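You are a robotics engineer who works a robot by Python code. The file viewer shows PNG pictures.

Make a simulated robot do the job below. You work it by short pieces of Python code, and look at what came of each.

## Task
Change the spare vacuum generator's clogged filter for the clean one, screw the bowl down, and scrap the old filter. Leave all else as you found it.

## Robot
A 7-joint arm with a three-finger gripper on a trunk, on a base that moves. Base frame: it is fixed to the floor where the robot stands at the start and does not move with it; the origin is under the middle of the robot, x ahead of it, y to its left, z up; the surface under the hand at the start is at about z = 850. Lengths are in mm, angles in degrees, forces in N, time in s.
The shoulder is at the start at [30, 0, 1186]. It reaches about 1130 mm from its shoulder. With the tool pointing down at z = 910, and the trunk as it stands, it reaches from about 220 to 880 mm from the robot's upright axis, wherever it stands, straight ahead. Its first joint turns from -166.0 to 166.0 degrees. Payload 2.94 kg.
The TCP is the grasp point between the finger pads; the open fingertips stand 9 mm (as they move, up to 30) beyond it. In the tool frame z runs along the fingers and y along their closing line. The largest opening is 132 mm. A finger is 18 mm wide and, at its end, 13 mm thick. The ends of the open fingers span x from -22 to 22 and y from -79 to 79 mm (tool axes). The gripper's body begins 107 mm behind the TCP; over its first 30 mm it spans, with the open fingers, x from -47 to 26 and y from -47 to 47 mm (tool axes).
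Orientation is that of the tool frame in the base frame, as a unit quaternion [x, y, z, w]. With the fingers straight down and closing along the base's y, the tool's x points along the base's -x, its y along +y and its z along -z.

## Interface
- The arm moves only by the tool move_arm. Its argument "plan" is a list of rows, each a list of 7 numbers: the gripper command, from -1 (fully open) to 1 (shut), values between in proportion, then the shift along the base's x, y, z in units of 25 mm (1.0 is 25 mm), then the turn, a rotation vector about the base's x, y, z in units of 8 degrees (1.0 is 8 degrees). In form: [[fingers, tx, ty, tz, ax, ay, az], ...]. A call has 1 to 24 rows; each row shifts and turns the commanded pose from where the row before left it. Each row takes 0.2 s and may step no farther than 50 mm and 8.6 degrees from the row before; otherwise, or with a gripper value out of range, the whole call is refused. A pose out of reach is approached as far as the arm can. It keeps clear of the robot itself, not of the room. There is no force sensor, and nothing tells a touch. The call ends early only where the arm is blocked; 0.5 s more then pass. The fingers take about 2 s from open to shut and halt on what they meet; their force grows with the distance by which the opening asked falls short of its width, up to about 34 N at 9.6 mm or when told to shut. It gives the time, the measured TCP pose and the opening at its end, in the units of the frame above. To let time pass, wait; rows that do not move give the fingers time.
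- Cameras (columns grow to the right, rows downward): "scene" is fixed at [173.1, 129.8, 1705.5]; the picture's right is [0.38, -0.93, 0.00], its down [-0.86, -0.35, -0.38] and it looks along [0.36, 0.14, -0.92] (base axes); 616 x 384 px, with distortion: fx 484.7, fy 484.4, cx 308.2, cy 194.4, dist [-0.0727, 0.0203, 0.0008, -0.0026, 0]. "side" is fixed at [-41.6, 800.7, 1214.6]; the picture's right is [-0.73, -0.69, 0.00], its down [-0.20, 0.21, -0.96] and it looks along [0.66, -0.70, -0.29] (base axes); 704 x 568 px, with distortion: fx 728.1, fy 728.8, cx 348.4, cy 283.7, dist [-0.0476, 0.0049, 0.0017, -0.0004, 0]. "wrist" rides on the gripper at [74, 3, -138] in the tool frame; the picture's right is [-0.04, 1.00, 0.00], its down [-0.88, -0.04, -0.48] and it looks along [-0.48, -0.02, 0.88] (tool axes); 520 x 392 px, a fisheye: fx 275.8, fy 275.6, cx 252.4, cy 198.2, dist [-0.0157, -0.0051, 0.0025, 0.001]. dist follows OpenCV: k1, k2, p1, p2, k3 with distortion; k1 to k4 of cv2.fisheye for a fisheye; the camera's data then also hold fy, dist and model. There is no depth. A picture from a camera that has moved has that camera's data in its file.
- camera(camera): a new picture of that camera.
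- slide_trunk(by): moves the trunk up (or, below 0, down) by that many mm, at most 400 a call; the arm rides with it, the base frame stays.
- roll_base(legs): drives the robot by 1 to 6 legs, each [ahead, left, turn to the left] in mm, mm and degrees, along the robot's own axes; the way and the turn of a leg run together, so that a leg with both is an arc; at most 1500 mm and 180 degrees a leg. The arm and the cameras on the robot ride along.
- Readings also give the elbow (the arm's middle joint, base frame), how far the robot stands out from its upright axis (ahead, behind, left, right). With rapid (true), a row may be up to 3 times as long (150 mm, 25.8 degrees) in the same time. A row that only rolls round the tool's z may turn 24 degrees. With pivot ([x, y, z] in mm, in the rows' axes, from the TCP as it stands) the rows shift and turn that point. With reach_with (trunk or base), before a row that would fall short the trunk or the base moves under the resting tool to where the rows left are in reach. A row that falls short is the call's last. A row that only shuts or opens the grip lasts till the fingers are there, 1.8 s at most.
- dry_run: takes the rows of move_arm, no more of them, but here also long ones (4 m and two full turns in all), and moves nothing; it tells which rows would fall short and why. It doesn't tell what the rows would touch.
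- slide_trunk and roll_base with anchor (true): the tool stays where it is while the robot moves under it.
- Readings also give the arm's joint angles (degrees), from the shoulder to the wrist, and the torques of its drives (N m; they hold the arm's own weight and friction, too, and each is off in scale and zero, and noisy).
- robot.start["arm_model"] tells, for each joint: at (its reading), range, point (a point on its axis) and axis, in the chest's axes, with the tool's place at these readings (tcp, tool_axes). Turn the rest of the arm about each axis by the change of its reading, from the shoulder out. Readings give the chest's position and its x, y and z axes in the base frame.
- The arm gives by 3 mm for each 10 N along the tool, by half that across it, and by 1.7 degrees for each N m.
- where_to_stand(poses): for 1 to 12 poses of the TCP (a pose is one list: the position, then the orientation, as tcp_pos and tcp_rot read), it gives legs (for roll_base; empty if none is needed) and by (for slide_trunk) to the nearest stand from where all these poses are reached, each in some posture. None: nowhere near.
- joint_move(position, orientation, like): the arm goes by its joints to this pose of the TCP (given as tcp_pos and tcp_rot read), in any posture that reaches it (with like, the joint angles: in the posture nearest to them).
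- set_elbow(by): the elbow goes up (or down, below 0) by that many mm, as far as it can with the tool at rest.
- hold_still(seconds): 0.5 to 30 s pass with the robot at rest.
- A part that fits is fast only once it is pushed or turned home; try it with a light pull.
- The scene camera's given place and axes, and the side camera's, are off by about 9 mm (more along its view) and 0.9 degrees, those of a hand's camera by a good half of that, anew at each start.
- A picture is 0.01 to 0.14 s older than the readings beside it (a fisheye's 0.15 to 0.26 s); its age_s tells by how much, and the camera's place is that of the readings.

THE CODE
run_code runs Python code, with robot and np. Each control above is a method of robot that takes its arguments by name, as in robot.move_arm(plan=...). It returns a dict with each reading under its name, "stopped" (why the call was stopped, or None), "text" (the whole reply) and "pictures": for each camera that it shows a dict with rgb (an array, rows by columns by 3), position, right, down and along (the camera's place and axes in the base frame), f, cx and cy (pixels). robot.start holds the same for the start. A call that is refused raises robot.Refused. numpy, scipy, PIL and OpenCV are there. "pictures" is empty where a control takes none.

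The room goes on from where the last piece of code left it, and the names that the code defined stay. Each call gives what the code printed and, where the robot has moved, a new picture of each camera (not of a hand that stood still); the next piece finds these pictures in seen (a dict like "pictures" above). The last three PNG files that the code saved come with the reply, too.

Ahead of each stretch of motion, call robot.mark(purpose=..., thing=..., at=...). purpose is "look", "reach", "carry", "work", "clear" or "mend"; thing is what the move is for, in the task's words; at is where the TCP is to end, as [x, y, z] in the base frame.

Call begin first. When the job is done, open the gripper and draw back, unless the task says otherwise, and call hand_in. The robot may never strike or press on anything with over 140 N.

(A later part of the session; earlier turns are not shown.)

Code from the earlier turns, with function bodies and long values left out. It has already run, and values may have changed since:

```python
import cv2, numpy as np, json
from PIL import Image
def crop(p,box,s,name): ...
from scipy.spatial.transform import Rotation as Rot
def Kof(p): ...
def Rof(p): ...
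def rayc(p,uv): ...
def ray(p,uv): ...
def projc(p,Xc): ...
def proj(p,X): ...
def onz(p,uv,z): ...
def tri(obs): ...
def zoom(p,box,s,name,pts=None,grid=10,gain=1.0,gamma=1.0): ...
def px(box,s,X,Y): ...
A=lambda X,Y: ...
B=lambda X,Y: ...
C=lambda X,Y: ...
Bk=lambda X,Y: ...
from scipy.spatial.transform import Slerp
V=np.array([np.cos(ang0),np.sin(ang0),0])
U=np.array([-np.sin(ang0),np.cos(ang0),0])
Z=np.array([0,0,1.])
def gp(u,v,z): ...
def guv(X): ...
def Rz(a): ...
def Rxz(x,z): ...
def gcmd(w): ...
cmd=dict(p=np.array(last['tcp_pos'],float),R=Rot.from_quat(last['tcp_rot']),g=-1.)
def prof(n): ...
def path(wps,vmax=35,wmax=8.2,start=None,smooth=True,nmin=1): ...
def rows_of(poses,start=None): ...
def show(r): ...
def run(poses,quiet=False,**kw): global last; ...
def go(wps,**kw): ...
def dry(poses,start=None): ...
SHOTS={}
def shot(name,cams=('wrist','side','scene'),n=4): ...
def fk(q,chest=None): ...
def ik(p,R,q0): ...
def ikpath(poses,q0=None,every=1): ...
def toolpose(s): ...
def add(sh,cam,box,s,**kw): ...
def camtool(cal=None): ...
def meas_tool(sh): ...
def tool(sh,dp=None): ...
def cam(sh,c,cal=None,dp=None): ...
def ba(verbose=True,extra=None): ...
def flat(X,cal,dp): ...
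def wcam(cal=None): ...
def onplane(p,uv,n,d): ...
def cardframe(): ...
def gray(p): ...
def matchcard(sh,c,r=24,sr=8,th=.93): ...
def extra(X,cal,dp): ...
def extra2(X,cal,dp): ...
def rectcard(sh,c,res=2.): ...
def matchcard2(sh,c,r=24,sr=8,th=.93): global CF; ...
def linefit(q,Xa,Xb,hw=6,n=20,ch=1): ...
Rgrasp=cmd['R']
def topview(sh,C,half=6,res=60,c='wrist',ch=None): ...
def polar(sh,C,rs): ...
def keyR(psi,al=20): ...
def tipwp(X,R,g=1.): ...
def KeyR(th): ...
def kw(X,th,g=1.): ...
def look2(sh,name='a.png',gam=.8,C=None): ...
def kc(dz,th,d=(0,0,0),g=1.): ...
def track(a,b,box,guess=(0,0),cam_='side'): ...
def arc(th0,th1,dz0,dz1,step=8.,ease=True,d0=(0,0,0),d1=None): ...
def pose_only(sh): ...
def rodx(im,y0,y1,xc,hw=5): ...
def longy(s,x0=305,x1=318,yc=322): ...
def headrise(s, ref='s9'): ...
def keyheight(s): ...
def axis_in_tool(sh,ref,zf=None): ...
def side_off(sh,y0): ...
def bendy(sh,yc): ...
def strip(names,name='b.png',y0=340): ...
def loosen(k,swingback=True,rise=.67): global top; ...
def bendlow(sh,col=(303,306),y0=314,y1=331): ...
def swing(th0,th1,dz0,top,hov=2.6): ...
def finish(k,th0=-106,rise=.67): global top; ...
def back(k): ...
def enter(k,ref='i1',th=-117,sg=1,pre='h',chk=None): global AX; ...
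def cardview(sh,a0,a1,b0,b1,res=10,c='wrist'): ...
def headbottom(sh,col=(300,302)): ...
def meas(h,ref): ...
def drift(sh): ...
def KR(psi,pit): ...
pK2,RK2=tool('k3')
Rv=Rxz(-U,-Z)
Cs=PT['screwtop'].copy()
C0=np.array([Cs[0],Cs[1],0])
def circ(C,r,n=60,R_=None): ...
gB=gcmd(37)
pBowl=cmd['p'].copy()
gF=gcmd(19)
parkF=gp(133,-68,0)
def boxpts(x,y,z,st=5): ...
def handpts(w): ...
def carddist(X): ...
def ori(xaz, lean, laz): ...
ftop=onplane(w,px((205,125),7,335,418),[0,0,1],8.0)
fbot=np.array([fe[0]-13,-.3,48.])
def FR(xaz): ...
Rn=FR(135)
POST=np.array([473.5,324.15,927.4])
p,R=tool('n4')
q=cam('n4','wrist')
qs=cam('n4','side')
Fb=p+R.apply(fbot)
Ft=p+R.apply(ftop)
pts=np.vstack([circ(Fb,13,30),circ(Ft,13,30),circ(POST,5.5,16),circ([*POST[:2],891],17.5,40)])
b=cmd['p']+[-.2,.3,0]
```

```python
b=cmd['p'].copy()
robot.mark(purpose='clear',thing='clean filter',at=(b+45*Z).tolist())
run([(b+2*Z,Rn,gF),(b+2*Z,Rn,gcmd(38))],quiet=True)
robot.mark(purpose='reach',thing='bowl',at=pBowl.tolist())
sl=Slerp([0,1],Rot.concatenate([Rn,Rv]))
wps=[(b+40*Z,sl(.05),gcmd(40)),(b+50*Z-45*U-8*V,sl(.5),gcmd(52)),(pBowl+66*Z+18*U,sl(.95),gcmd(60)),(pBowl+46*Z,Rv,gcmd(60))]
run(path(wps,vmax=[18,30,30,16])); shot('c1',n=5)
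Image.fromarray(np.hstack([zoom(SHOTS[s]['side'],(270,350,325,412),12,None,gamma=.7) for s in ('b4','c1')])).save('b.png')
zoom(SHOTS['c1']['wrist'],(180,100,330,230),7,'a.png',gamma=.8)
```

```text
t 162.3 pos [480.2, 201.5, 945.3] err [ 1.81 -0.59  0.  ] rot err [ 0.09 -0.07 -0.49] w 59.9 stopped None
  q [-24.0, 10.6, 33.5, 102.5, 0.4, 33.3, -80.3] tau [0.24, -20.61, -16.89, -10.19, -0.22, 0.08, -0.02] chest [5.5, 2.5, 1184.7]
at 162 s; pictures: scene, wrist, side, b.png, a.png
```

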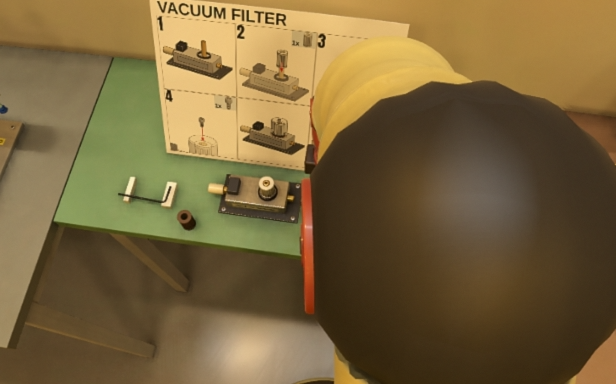

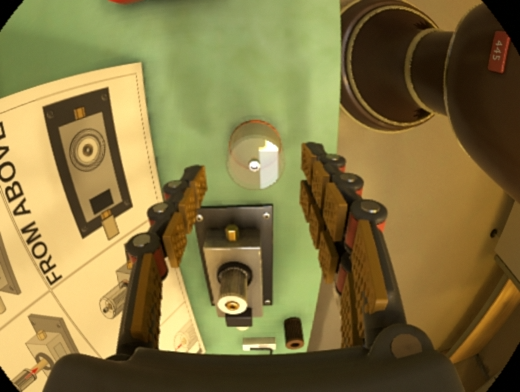

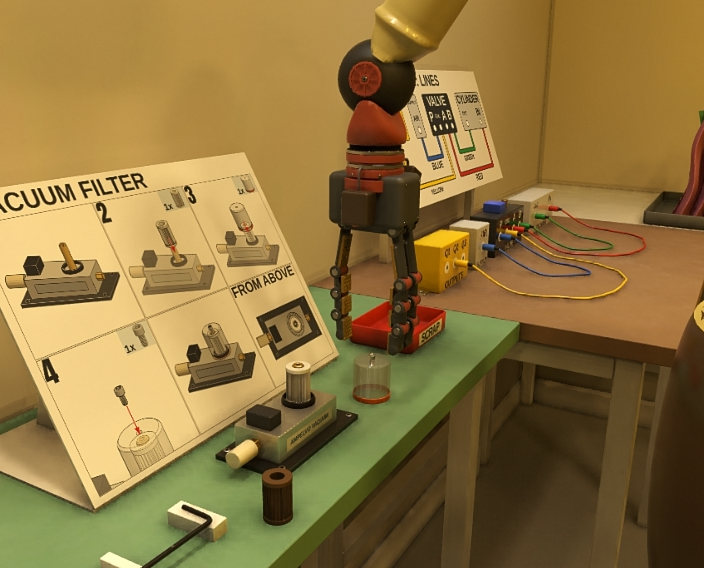

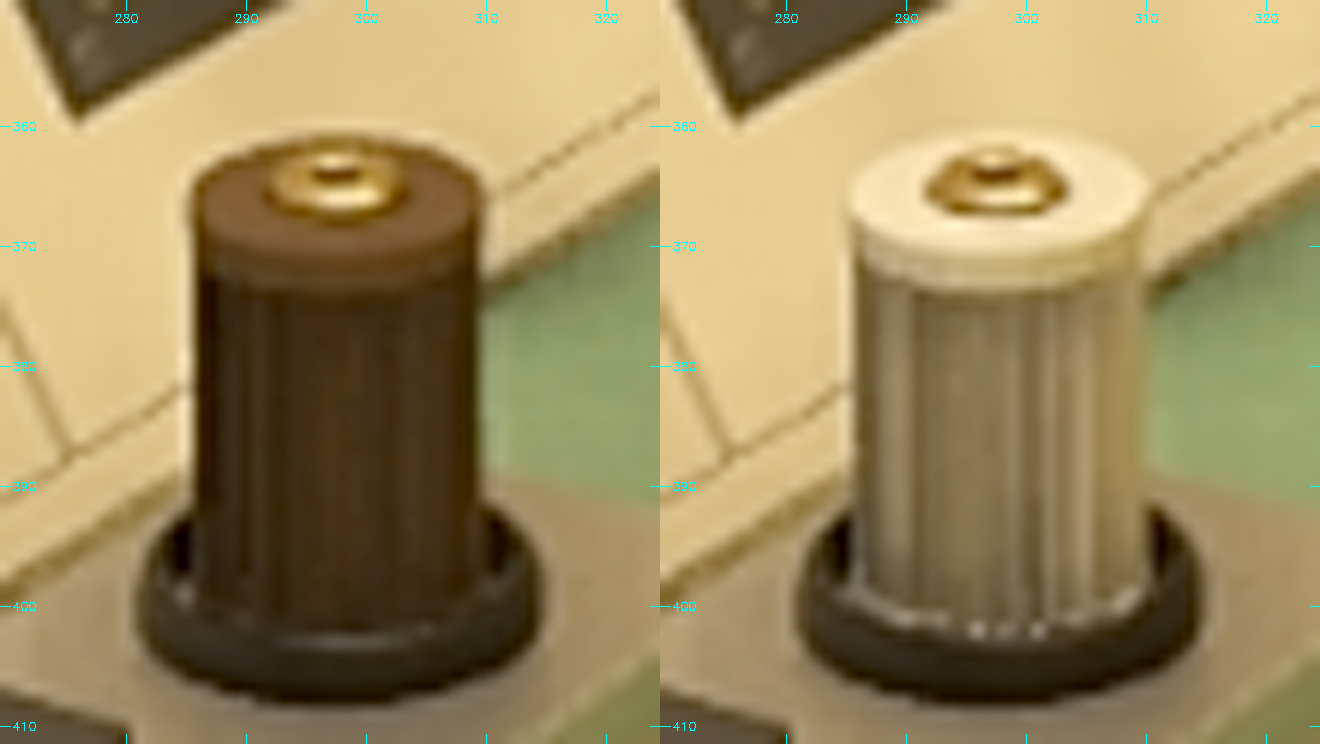

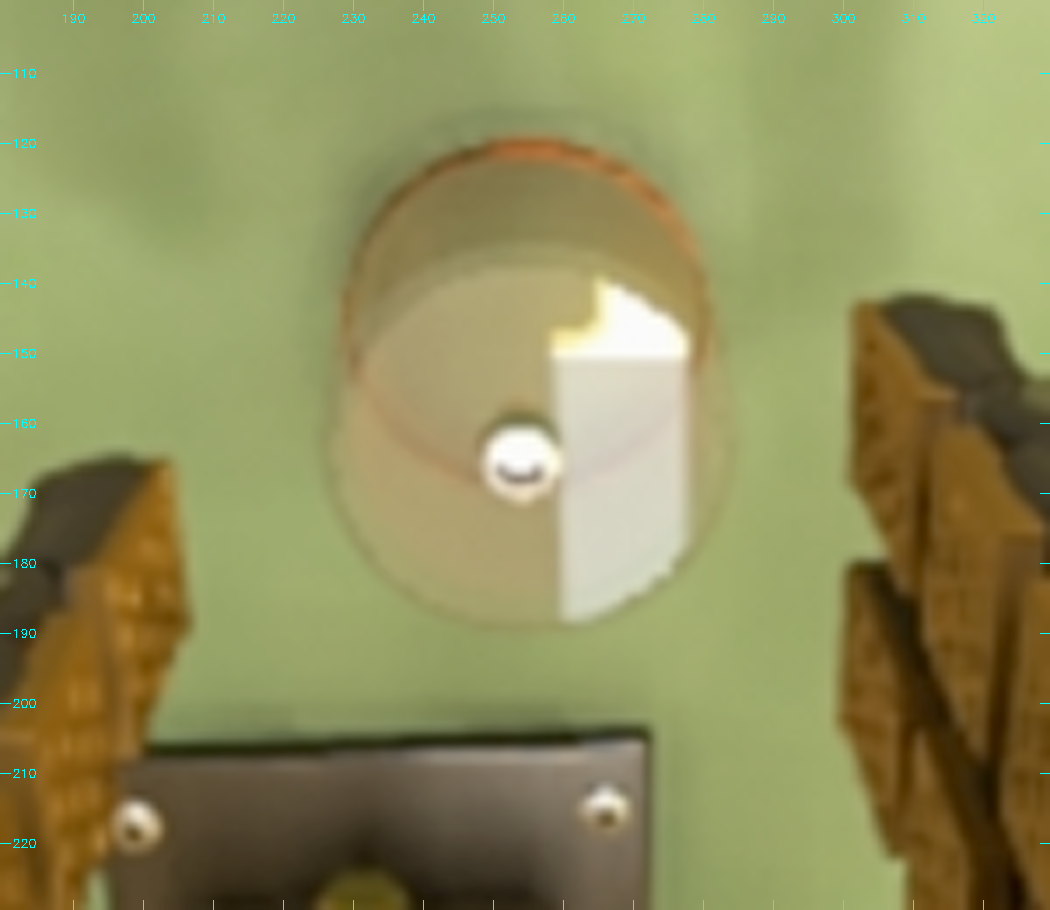

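```python
w=wcam(); e=onplane(w,px((180,100),7,521,464),[0,0,1],945.3-903); print(e)
pg=cmd['p']+cmd['R'].apply([e[0]-.4,e[1]+.2,0])*.8; pg[2]=900.3
go([(pg+12*Z,Rv,gcmd(52)),(pg,Rv,gcmd(50))],vmax=[14,8])
run([(pg,Rv,gB)]); shot('c2',n=3)
robot.mark(purpose='carry',thing='bowl',at=(C0+934*Z).tolist())
pb2=np.array([*(POST[:2]-[1.2,-.3]),0])
wps=[(pg+50*Z+4*U,Rv,gB),(pg+88*Z+45*U+10*V,Rv,gB),(pb2+994*Z-18*U,Rv,gB),(pb2+984*Z,Rv,gB),(pb2+972*Z,Rv,gB),(pb2+947*Z,Rv,gB)]
poses=path(wps,vmax=[20,30,28,14,10,10]); print(len(poses),np.array([guv(a[0]) for a in poses]).round(0).tolist())
run(poses); shot('c3',n=5)
Image.fromarray(np.hstack([zoom(SHOTS['c3']['side'],(262,325,340,415),9,None,gamma=.7),zoom(SHOTS['c3']['wrist'],(210,122,300,212),9,None,gamma=.8)])).save('a.png')
```

```text
[ 0.89  0.68 42.3 ]
t 164.5 pos [479.6, 201.8, 900.2] err [ 1.8   0.26 -0.1 ] rot err [-0.02  0.16 -0.24] w 50.0 stopped None
  q [-24.0, 14.3, 35.9, 101.2, 0.0, 28.6, -80.0] tau [0.91, -21.61, -16.96, -9.01, -0.03, 0.21, -0.26] chest [5.6, 2.6, 1184.7]
t 165.3 pos [478.8, 201.7, 899.6] err [ 1.    0.16 -0.7 ] rot err [-0.11  0.23 -0.24] w 42.8 stopped None
  q [-24.1, 14.4, 35.8, 101.1, 0.0, 28.7, -79.9] tau [0.0, -21.05, -17.29, -8.93, 0.04, -0.01, -0.2] chest [5.6, 2.6, 1184.7]
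14 [[-128.0, -26.0, 907.0], [-127.0, -26.0, 920.0], [-125.0, -26.0, 939.0], [-115.0, -23.0, 959.0], [-94.0, -18.0, 978.0], [-71.0, -12.0, 990.0], [-44.0, -5.0, 992.0], [-22.0, -1.0, 992.0], [-10.0, -1.0, 985.0], [-8.0, -1.0, 976.0], [-8.0, -1.0, 967.0], [-8.0, -1.0, 957.0], [-8.0, -1.0, 950.0], [-8.0, -1.0, 947.0]]
t 168.6 pos [474.2, 323.8, 945.7] err [ 1.9  -0.65 -1.3 ] rot err [-0.02  0.16 -0.24] w 42.8 stopped None
  q [-36.1, 17.9, 29.4, 95.3, 0.1, 37.4, -67.9] tau [-0.3, -23.62, -18.16, -10.77, -0.22, 0.09, -0.07] chest [3.8, 3.6, 1185.1]
at 169 s; pictures: scene, wrist, side, a.png
```

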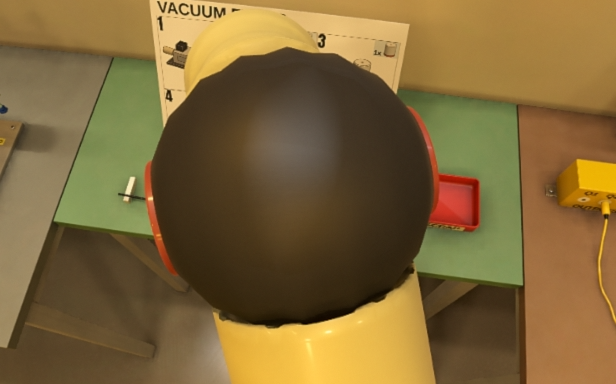

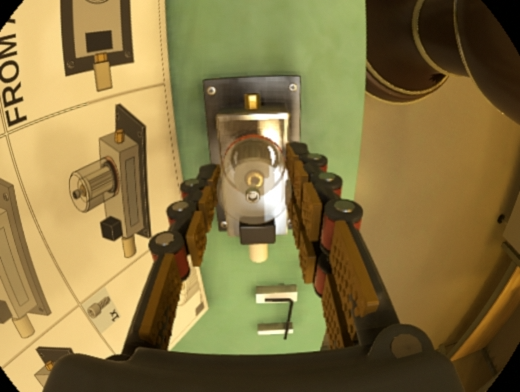

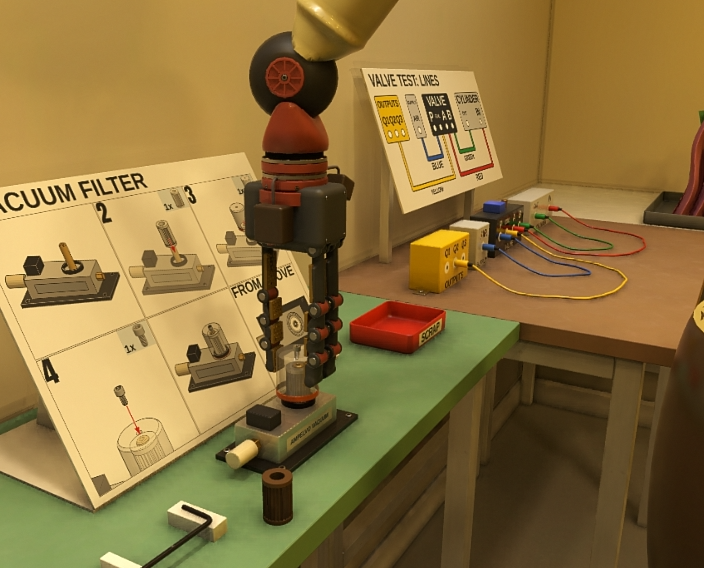

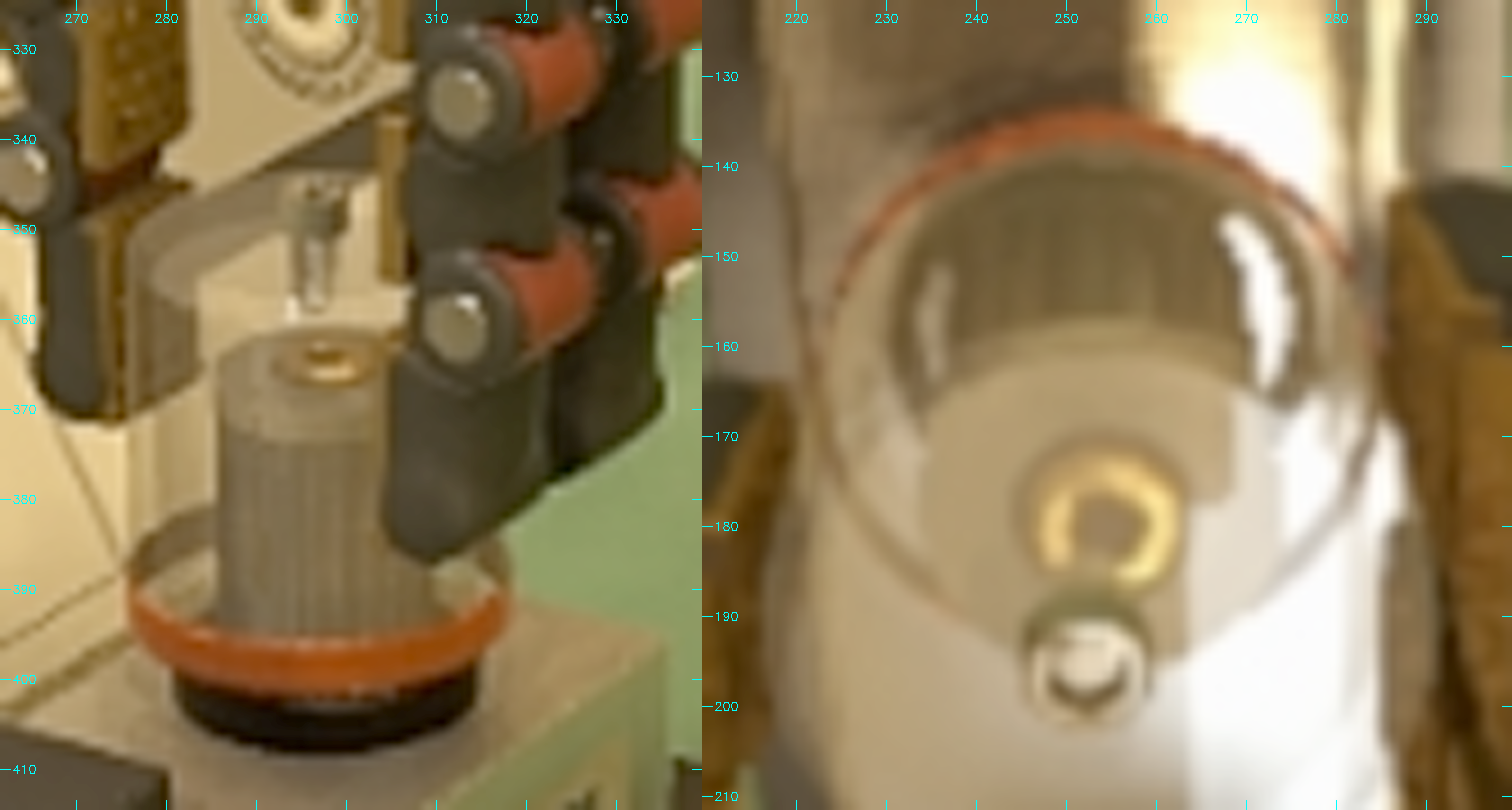

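```python
b=cmd['p']-1.0*V
go([(b-3*Z,Rv,gB),(b-13.0*Z,Rv,gB)],vmax=[2,2.5]); shot('c4',n=5)
Image.fromarray(np.hstack([zoom(SHOTS[s]['side'],(262,335,340,415),9,None,gamma=.7) for s in ('b2','c4')])).save('b.png')
Image.fromarray(np.hstack([zoom(SHOTS[s]['wrist'],(215,128,295,218),9,None,gamma=.8) for s in ('b2','c4')])).save('a.png')
```

```text
t 170.3 pos [473.0, 323.8, 935.8] err [ 1.67 -0.4   1.8 ] rot err [-0.02  0.16 -0.24] w 42.8 stopped None
  q [-36.2, 18.6, 29.9, 95.0, 0.0, 36.5, -67.8] tau [-0.73, -20.21, -15.54, -9.39, 0.1, -0.37, -0.1] chest [4.2, 4.4, 1185.1]
at 170 s; pictures: scene, wrist, side, b.png, a.png
```

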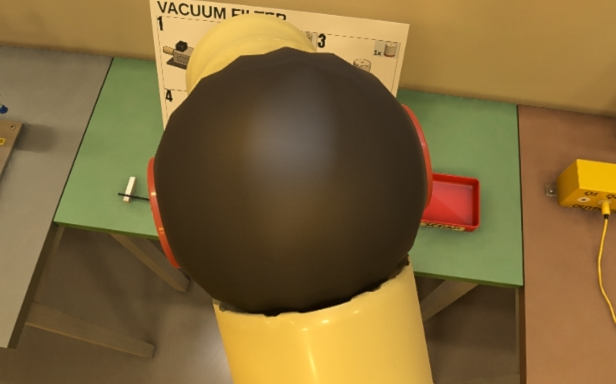

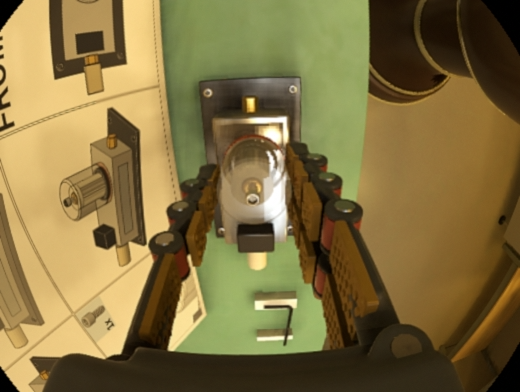

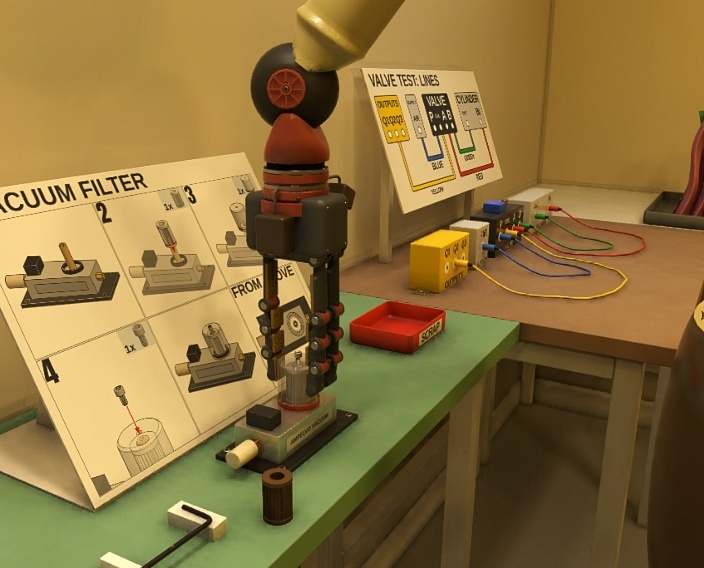

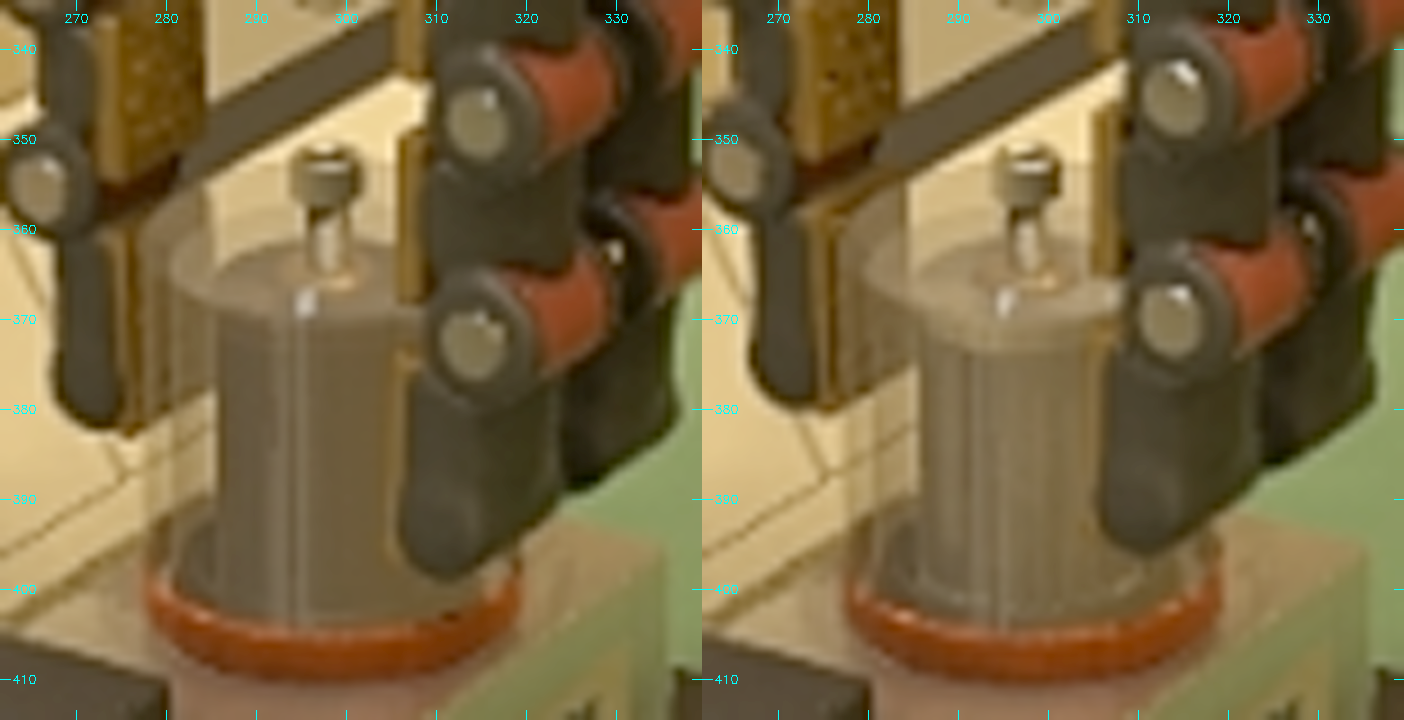

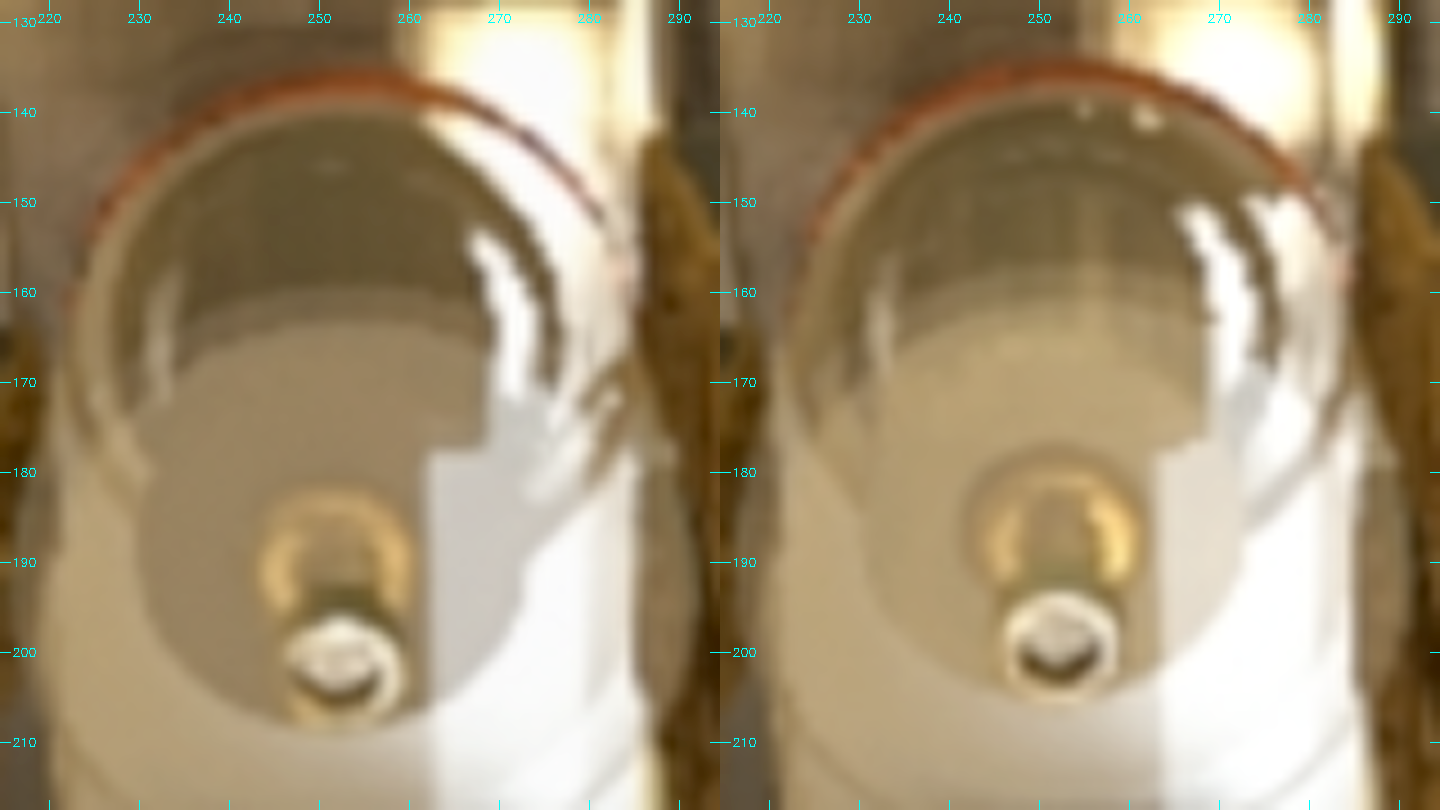

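```python
b=cmd['p'].copy()
robot.mark(purpose='clear',thing='bowl',at=(b+44*Z).tolist())
run([(b+1.5*Z,Rv,gB),(b+1.5*Z,Rv,gcmd(54))],quiet=True)
DR=np.array([1.5,0,-.8])
robot.mark(purpose='reach',thing='hex key',at=pK2.tolist())
wps=[(b+44*Z,Rv,gcmd(54)),(b+46*Z+45*U,Rv,gcmd(36)),(gp(66,-1,950)-DR,Rv,gcmd(16))]
run(path(wps,vmax=[18,24,20])); shot('t0',n=10)
print(matchcard2('t0','wrist'),pose_only('t0'))
uv=proj(cam('t0','wrist'),Cs+3.1*Z); print(uv)
Image.fromarray(np.hstack([topview('t0',Cs+3.1*Z,half=6,res=50),topview('s2',Cs,half=6,res=50)])).save('a.png')
Image.fromarray(np.hstack([zoom(SHOTS[s]['side'],(270,345,325,412),12,None,gamma=.7) for s in ('b1','t0')])).save('b.png')
```

```text
t 173.7 pos [452.9, 396.5, 951.3] err [0.67 0.49 0.5 ] rot err [-0.09  0.07 -0.24] w 15.6 stopped None
  q [-43.0, 20.9, 28.0, 90.8, 0.0, 40.1, -60.9] tau [0.7, -24.49, -18.9, -10.86, -0.16, -0.06, 0.01] chest [4.7, 5.2, 1186.4]
6 (6, np.float64(0.07639952558859969), array([0.2 , 0.21, 0.32]))
[244.39  59.54]
at 174 s; pictures: scene, wrist, side, a.png, b.png
```

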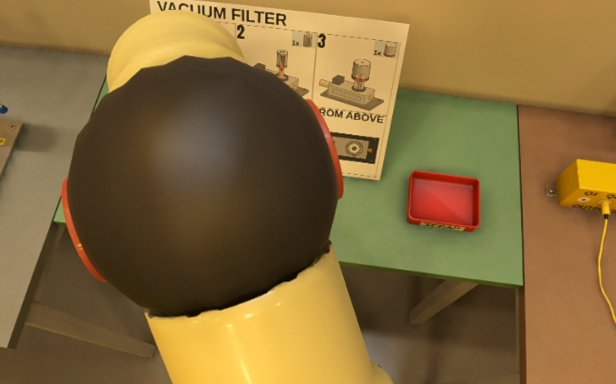

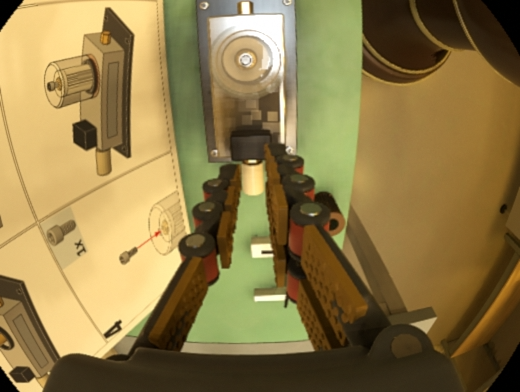

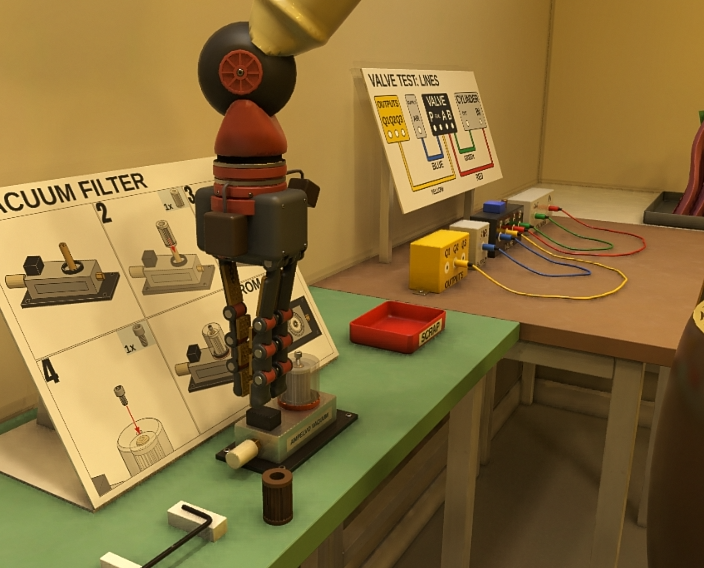

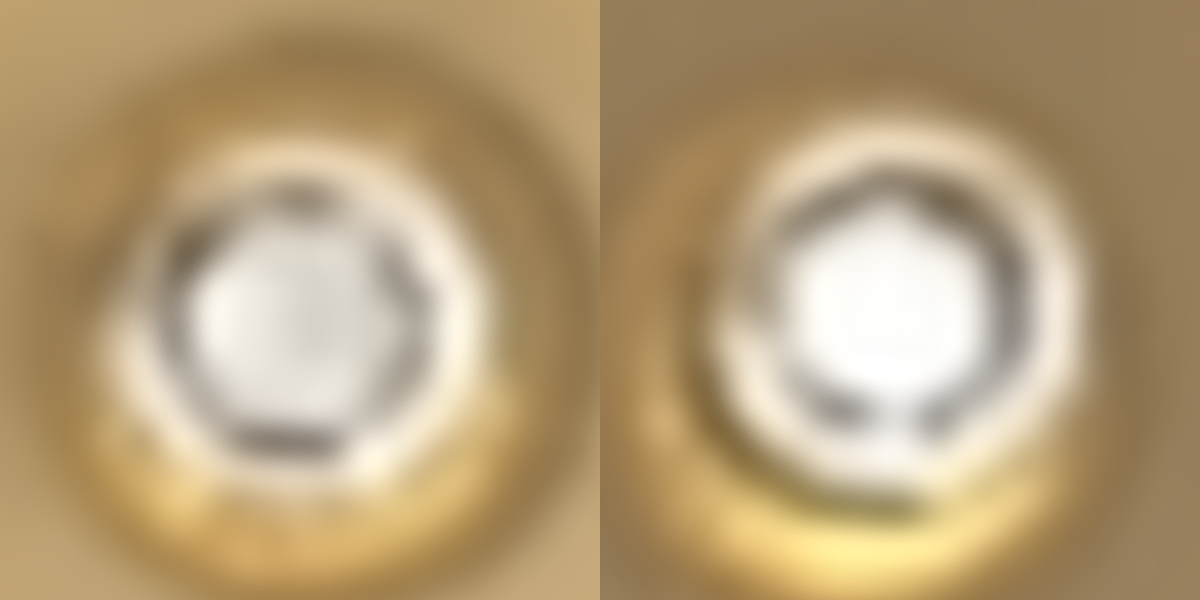

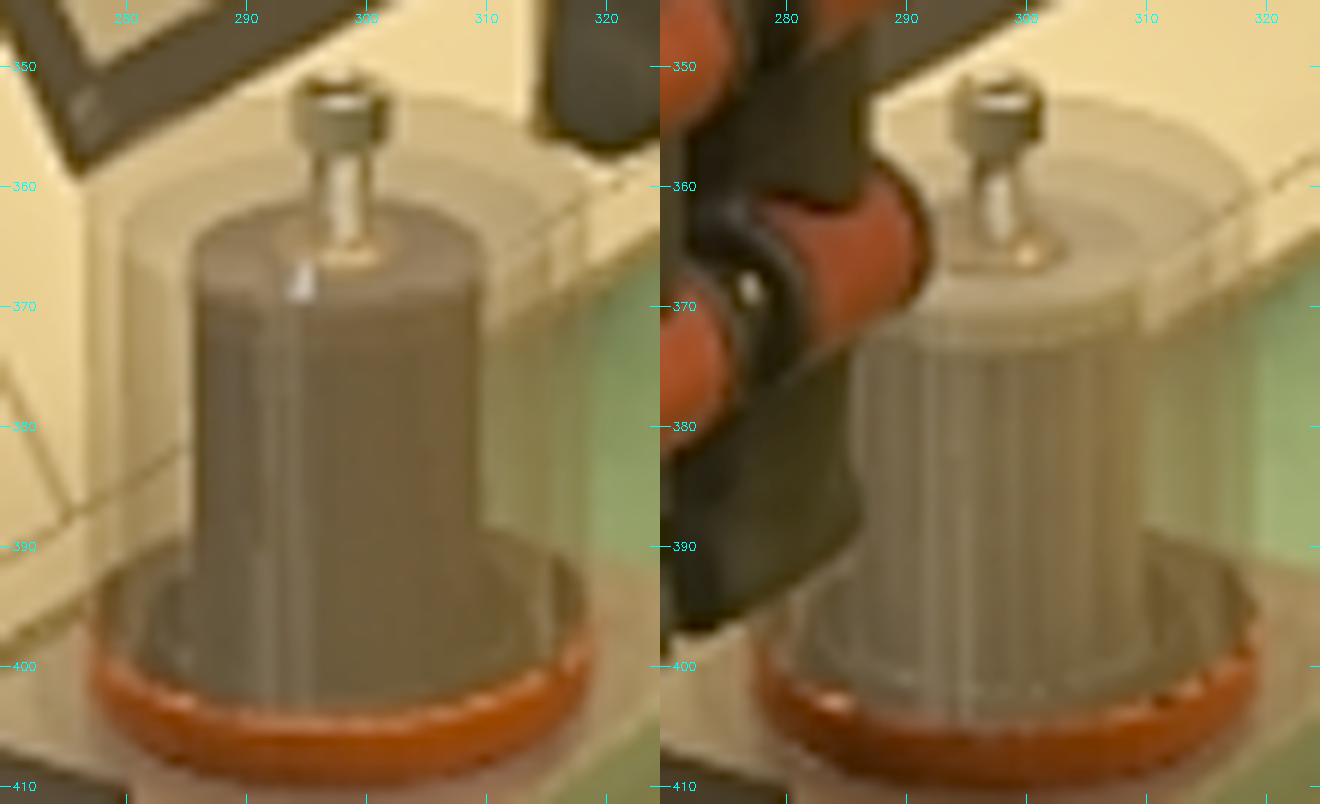

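```python
def hexang(sh,C):
    def f(d):
        th,o=polar(sh,C+[d[0],d[1],0],np.arange(1.75,3.3,.25)); o=o-o.mean(1,keepdims=True)
        c=(o*np.exp(1j*th)).mean(1); g=np.gradient(polar(sh,C+[d[0],d[1],0],np.arange(1.75,3.3,.25))[1].mean(1)); return np.r_[(c*g).sum().real,(c*g).sum().imag]
    best=max(((np.ptp(polar(sh,C+[x,y,0],np.arange(1.5,3.4,.25))[1].mean(1)),x,y) for x in np.arange(-1,1.01,.1) for y in np.arange(-1,1.01,.1)))
    C=C+[best[1],best[2],0]; th,o=polar(sh,C,[1.75,2,2.25,2.5]); print('centre',best[1:],[(round(abs((l*np.exp(6j*th)).mean()),1),round(np.degrees(np.angle((l*np.exp(6j*th)).mean()))/6%60,1)) for l in o])
hexang('t0',Cs+3.1*Z); hexang('s2',Cs)
DR=np.array([1.3,-.2,-.7])
pre=pK2-13*V+4.5*Z-DR
sl=Slerp([0,1],Rot.concatenate([Rv,Rgrasp])); g=gcmd(11)
wps=[(gp(120,-20,958),sl(.2),g),(gp(190,-55,940),sl(.62),g),(pre+14*Z-8*V,sl(.95),g),(pre,Rgrasp,g)]
poses=path(wps,vmax=[30,32,28,10],wmax=7.5); HP=handpts(14)
OLD=parkF+[1.8,.2,0]
def olddist(X): return np.hypot(np.maximum(0,np.hypot(*(X-OLD)[:,:2].T)-13),np.maximum(0,X[:,2]-892)).min()
cl=[round(float(olddist(a[0]+a[1].apply(HP)))) for a in poses]; print(cl)
if min(cl)>15:
    run(poses); shot('t1',n=5); zoom(SHOTS['t1']['wrist'],(190,60,340,270),5,'a.png',gamma=.6)
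```

```text
centre (np.float64(-0.5000000000000001), np.float64(0.09999999999999964)) [(np.float64(2.3), np.float64(37.4)), (np.float64(4.5), np.float64(37.9)), (np.float64(6.3), np.float64(38.8)), (np.float64(5.8), np.float64(39.8))]
centre (np.float64(-1.0), np.float64(0.49999999999999956)) [(np.float64(1.3), np.float64(35.9)), (np.float64(1.5), np.float64(36.7)), (np.float64(0.2), np.float64(36.8)), (np.float64(1.6), np.float64(7.6))]
[46, 38, 34, 26, 18, 17, 25, 33, 42, 45, 45, 45]
t 176.6 pos [352.8, 524.9, 882.3] err [ 2.24  0.19 -2.  ] rot err [ 0.28  0.02 -0.21] w 10.9 stopped None
  q [-79.4, 11.7, 76.8, 68.1, -101.2, 56.9, 64.9] tau [-0.08, -22.79, -18.34, -9.6, -1.07, 2.13, -0.06] chest [1.6, 6.5, 1181.9]
at 177 s; pictures: scene, wrist, side, a.png
```

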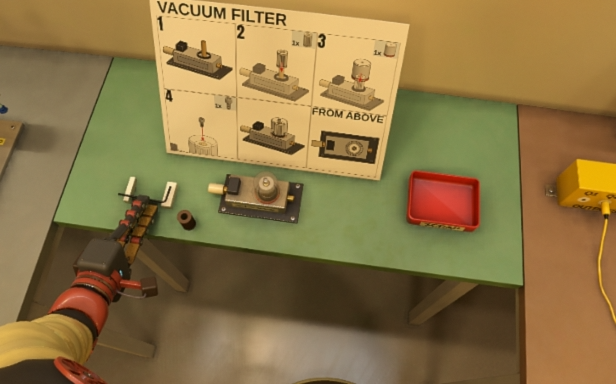

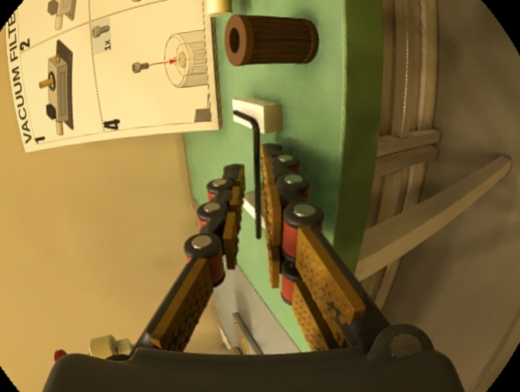

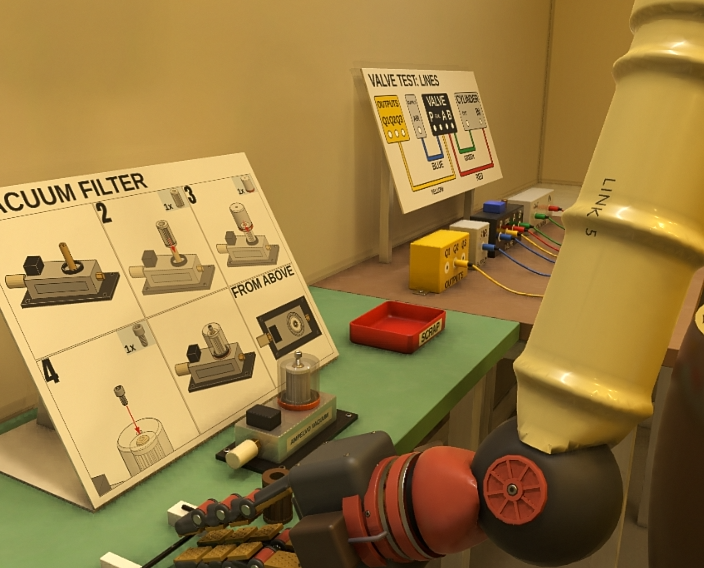

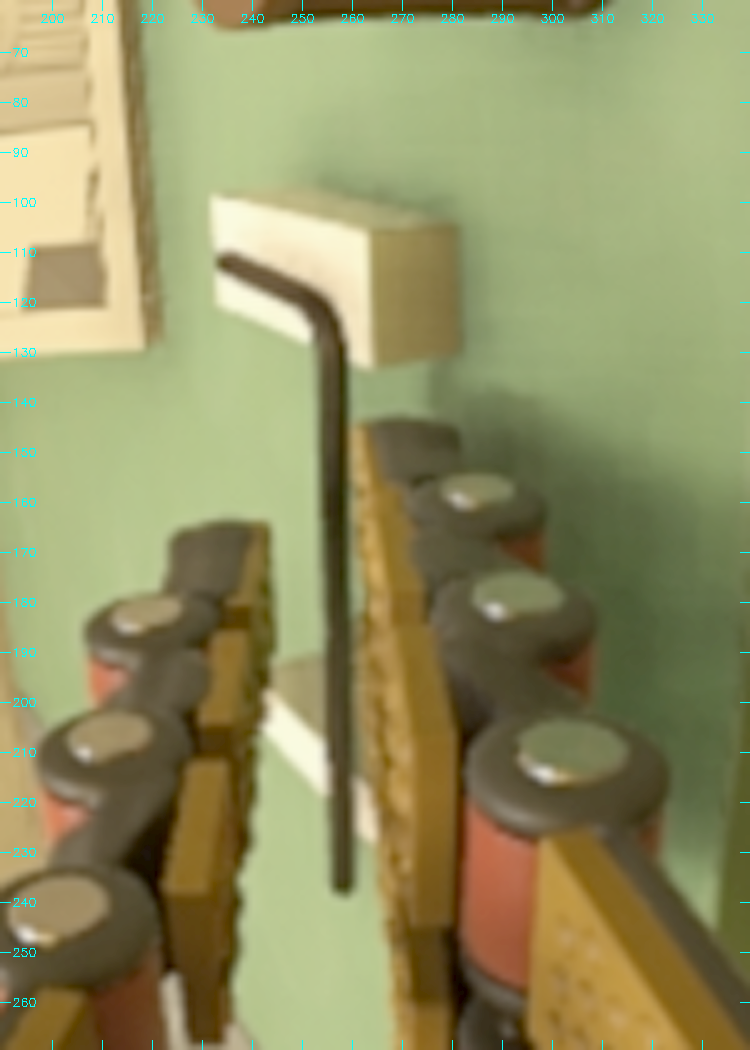

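```python
add('t1','wrist',(190,60),5,r1_br=(210,195),r1_fr=(371,234),r1_fl=(371,368),r1_bl=(215,303)); print(matchcard2('t1','wrist'),pose_only('t1'))
p,R=tool('t1'); q=cam('t1','wrist'); print(guv(p),guv(pK2),(R*RK2.inv()).as_rotvec(degrees=True))
L1=linefit(q,gp(194,-35,866),gp(225,-34.5,866),hw=5); X=onz(q,L1[:,:2],865.9); print(guv(X)[[0,10,19]],R.inv().apply(X-p)[[0,10,19]])
d=pK2-p; print(R.inv().apply(d))
```

```text
8 (12, np.float64(0.48691905972697314), array([0.42, 0.28, 0.29]))
[215.42 -66.77 884.11] [215.69 -54.97 879.1 ] [-0.15  0.19 -0.32]
[[193.57 -36.7  865.9 ]
 [210.07 -35.5  865.9 ]
 [224.79 -35.05 865.9 ]] [[21.35  2.83 35.34]
 [ 4.83  2.5  36.17]
 [-9.89  2.48 36.35]]
[-0.47 -0.7  12.79]
at 177 s; pictures: none, as the robot has not moved
```

```python
pg=cmd['p']+cmd['R'].apply([0,0,13.3])
go([(pg,Rgrasp,cmd['g'])],vmax=6)
run([(pg,Rgrasp,1.)]); shot('t2',n=4)
zoom(SHOTS['t2']['wrist'],(200,85,310,270),6,'a.png',gamma=.6)
zoom(SHOTS['t2']['side'],(120,495,260,568),8,'b.png',gamma=.6)
```

```text
t 177.6 pos [362.9, 527.5, 878.5] err [0.71 0.02 0.03] rot err [ 0.28  0.02 -0.21] w 10.9 stopped None
  q [-78.2, 13.0, 76.6, 66.7, -102.3, 56.4, 64.8] tau [0.15, -23.09, -18.37, -8.41, -1.11, 2.0, -0.11] chest [1.9, 6.8, 1181.9]
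t 178.5 pos [364.3, 528.5, 879.8] err [2.11 1.02 1.33] rot err [ 0.2   0.08 -0.25] w 4.7 stopped None
  q [-78.2, 12.9, 76.6, 66.8, -102.3, 56.4, 64.7] tau [-0.14, -21.4, -18.21, -9.65, -0.89, 1.85, -0.25] chest [1.7, 6.6, 1181.9]
at 179 s; pictures: scene, wrist, side, a.png, b.png
```

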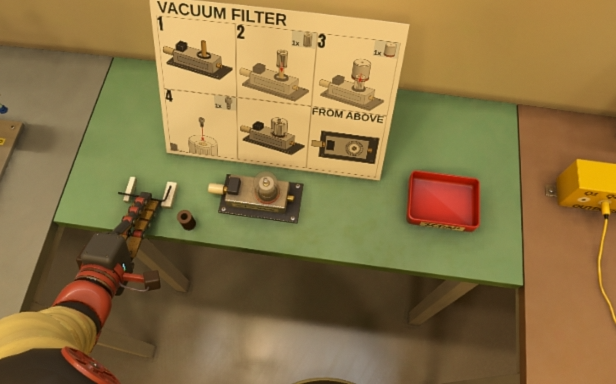

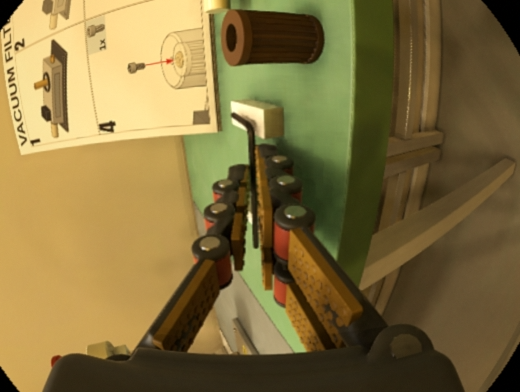

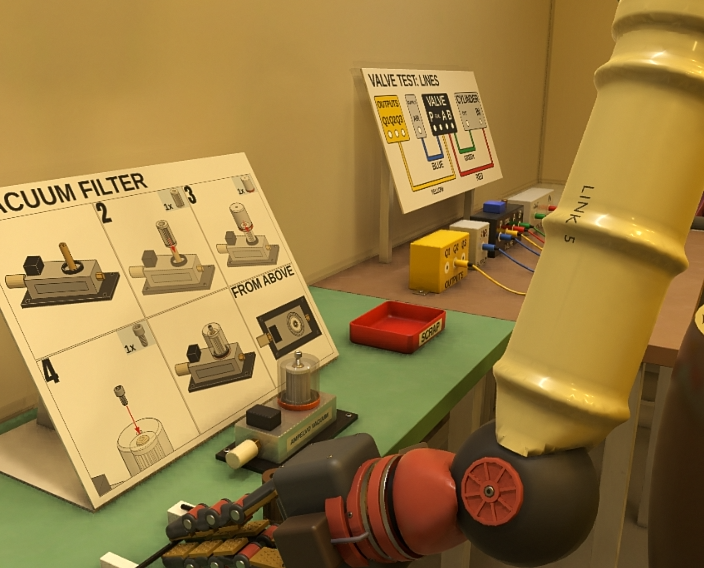

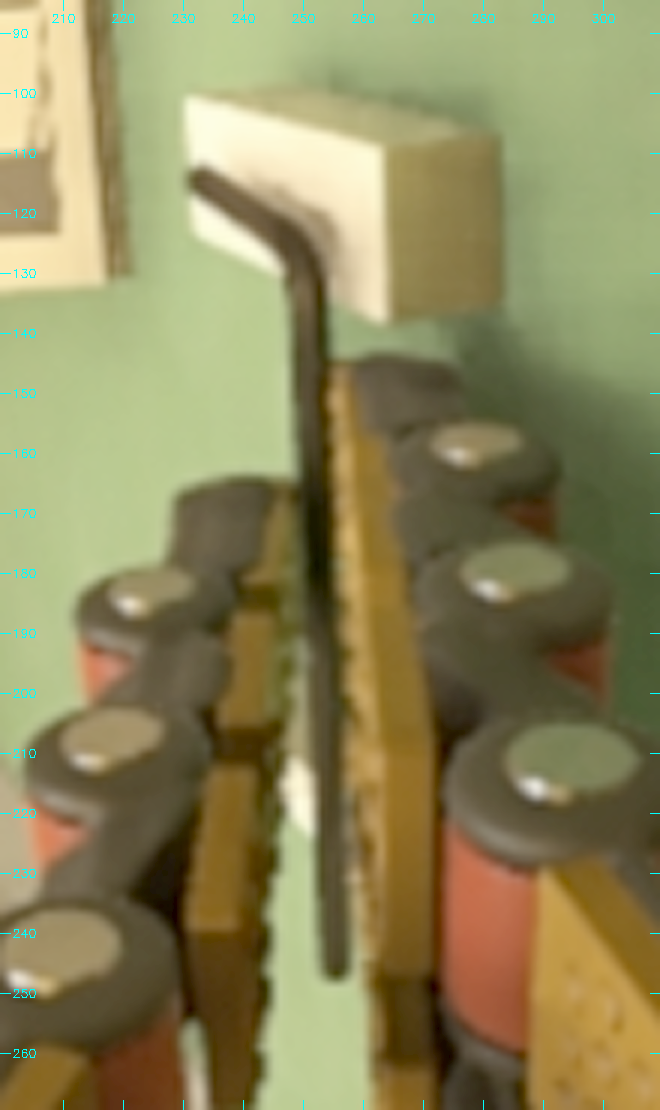

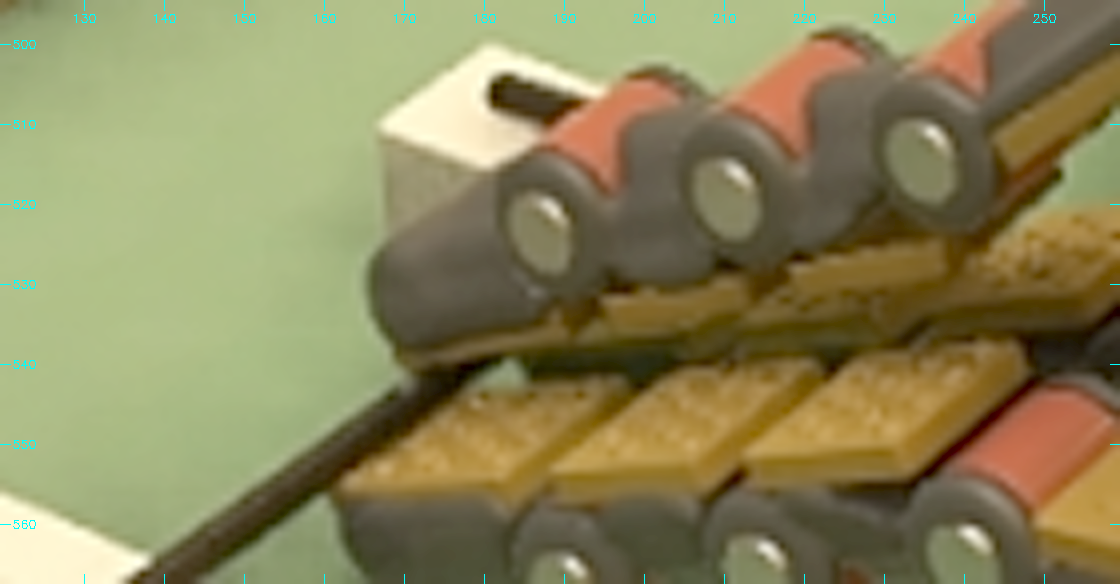

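```python
tipT=np.array([37.,-1.3,55.5]); dT=np.array([.02,-.032,1]);dT/=np.linalg.norm(dT)
t0=cmd['p']+cmd['R'].apply(tipT)
wps=[tipwp(t0+[0,0,24]-2*V,KR(0,0)),tipwp(gp(165,-10,915),KR(0,22)),tipwp(gp(120,-10,945),KR(0,58)),tipwp(gp(45,-4,962),KeyR(106))]
poses=path(wps,vmax=[14,30,30,30],wmax=8); HP=handpts(5)
print([round(float(olddist(a[0]+a[1].apply(HP)))) for a in poses],[round(float(carddist(a[0]+a[1].apply(HP)))) for a in poses])
robot.mark(purpose='carry',thing='hex key',at=tipwp(Cs,KeyR(158))[0].tolist())
run(poses); shot('t3',n=5)
p,R=tool('t3'); uv=proj(cam('t3','side'),p+R.apply(tipT))
zoom(SHOTS['t3']['wrist'],(200,85,310,270),6,'a.png',gamma=.6)
zoom(SHOTS['t3']['side'],(uv[0]-90,uv[1]-60,uv[0]+40,uv[1]+20),10,'b.png',gamma=.6,pts=[uv])
```

```text
[45, 45, 44, 42, 43, 46, 49, 55, 64, 75, 84, 92, 99, 103] [98, 102, 108, 111, 114, 116, 114, 113, 112, 112, 112, 112, 112, 112]
t 181.8 pos [449.1, 410.9, 1017.6] err [ 2.52  1.36 -0.64] rot err [ 0.09 -0.02 -0.17] w 4.3 stopped None
  q [-43.5, 18.0, 23.7, 90.2, 2.6, 48.9, -64.0] tau [-0.31, -24.29, -19.81, -12.88, -0.12, 0.2, -0.06] chest [5.0, 3.7, 1183.4]
at 182 s; pictures: scene, wrist, side, a.png, b.png
```

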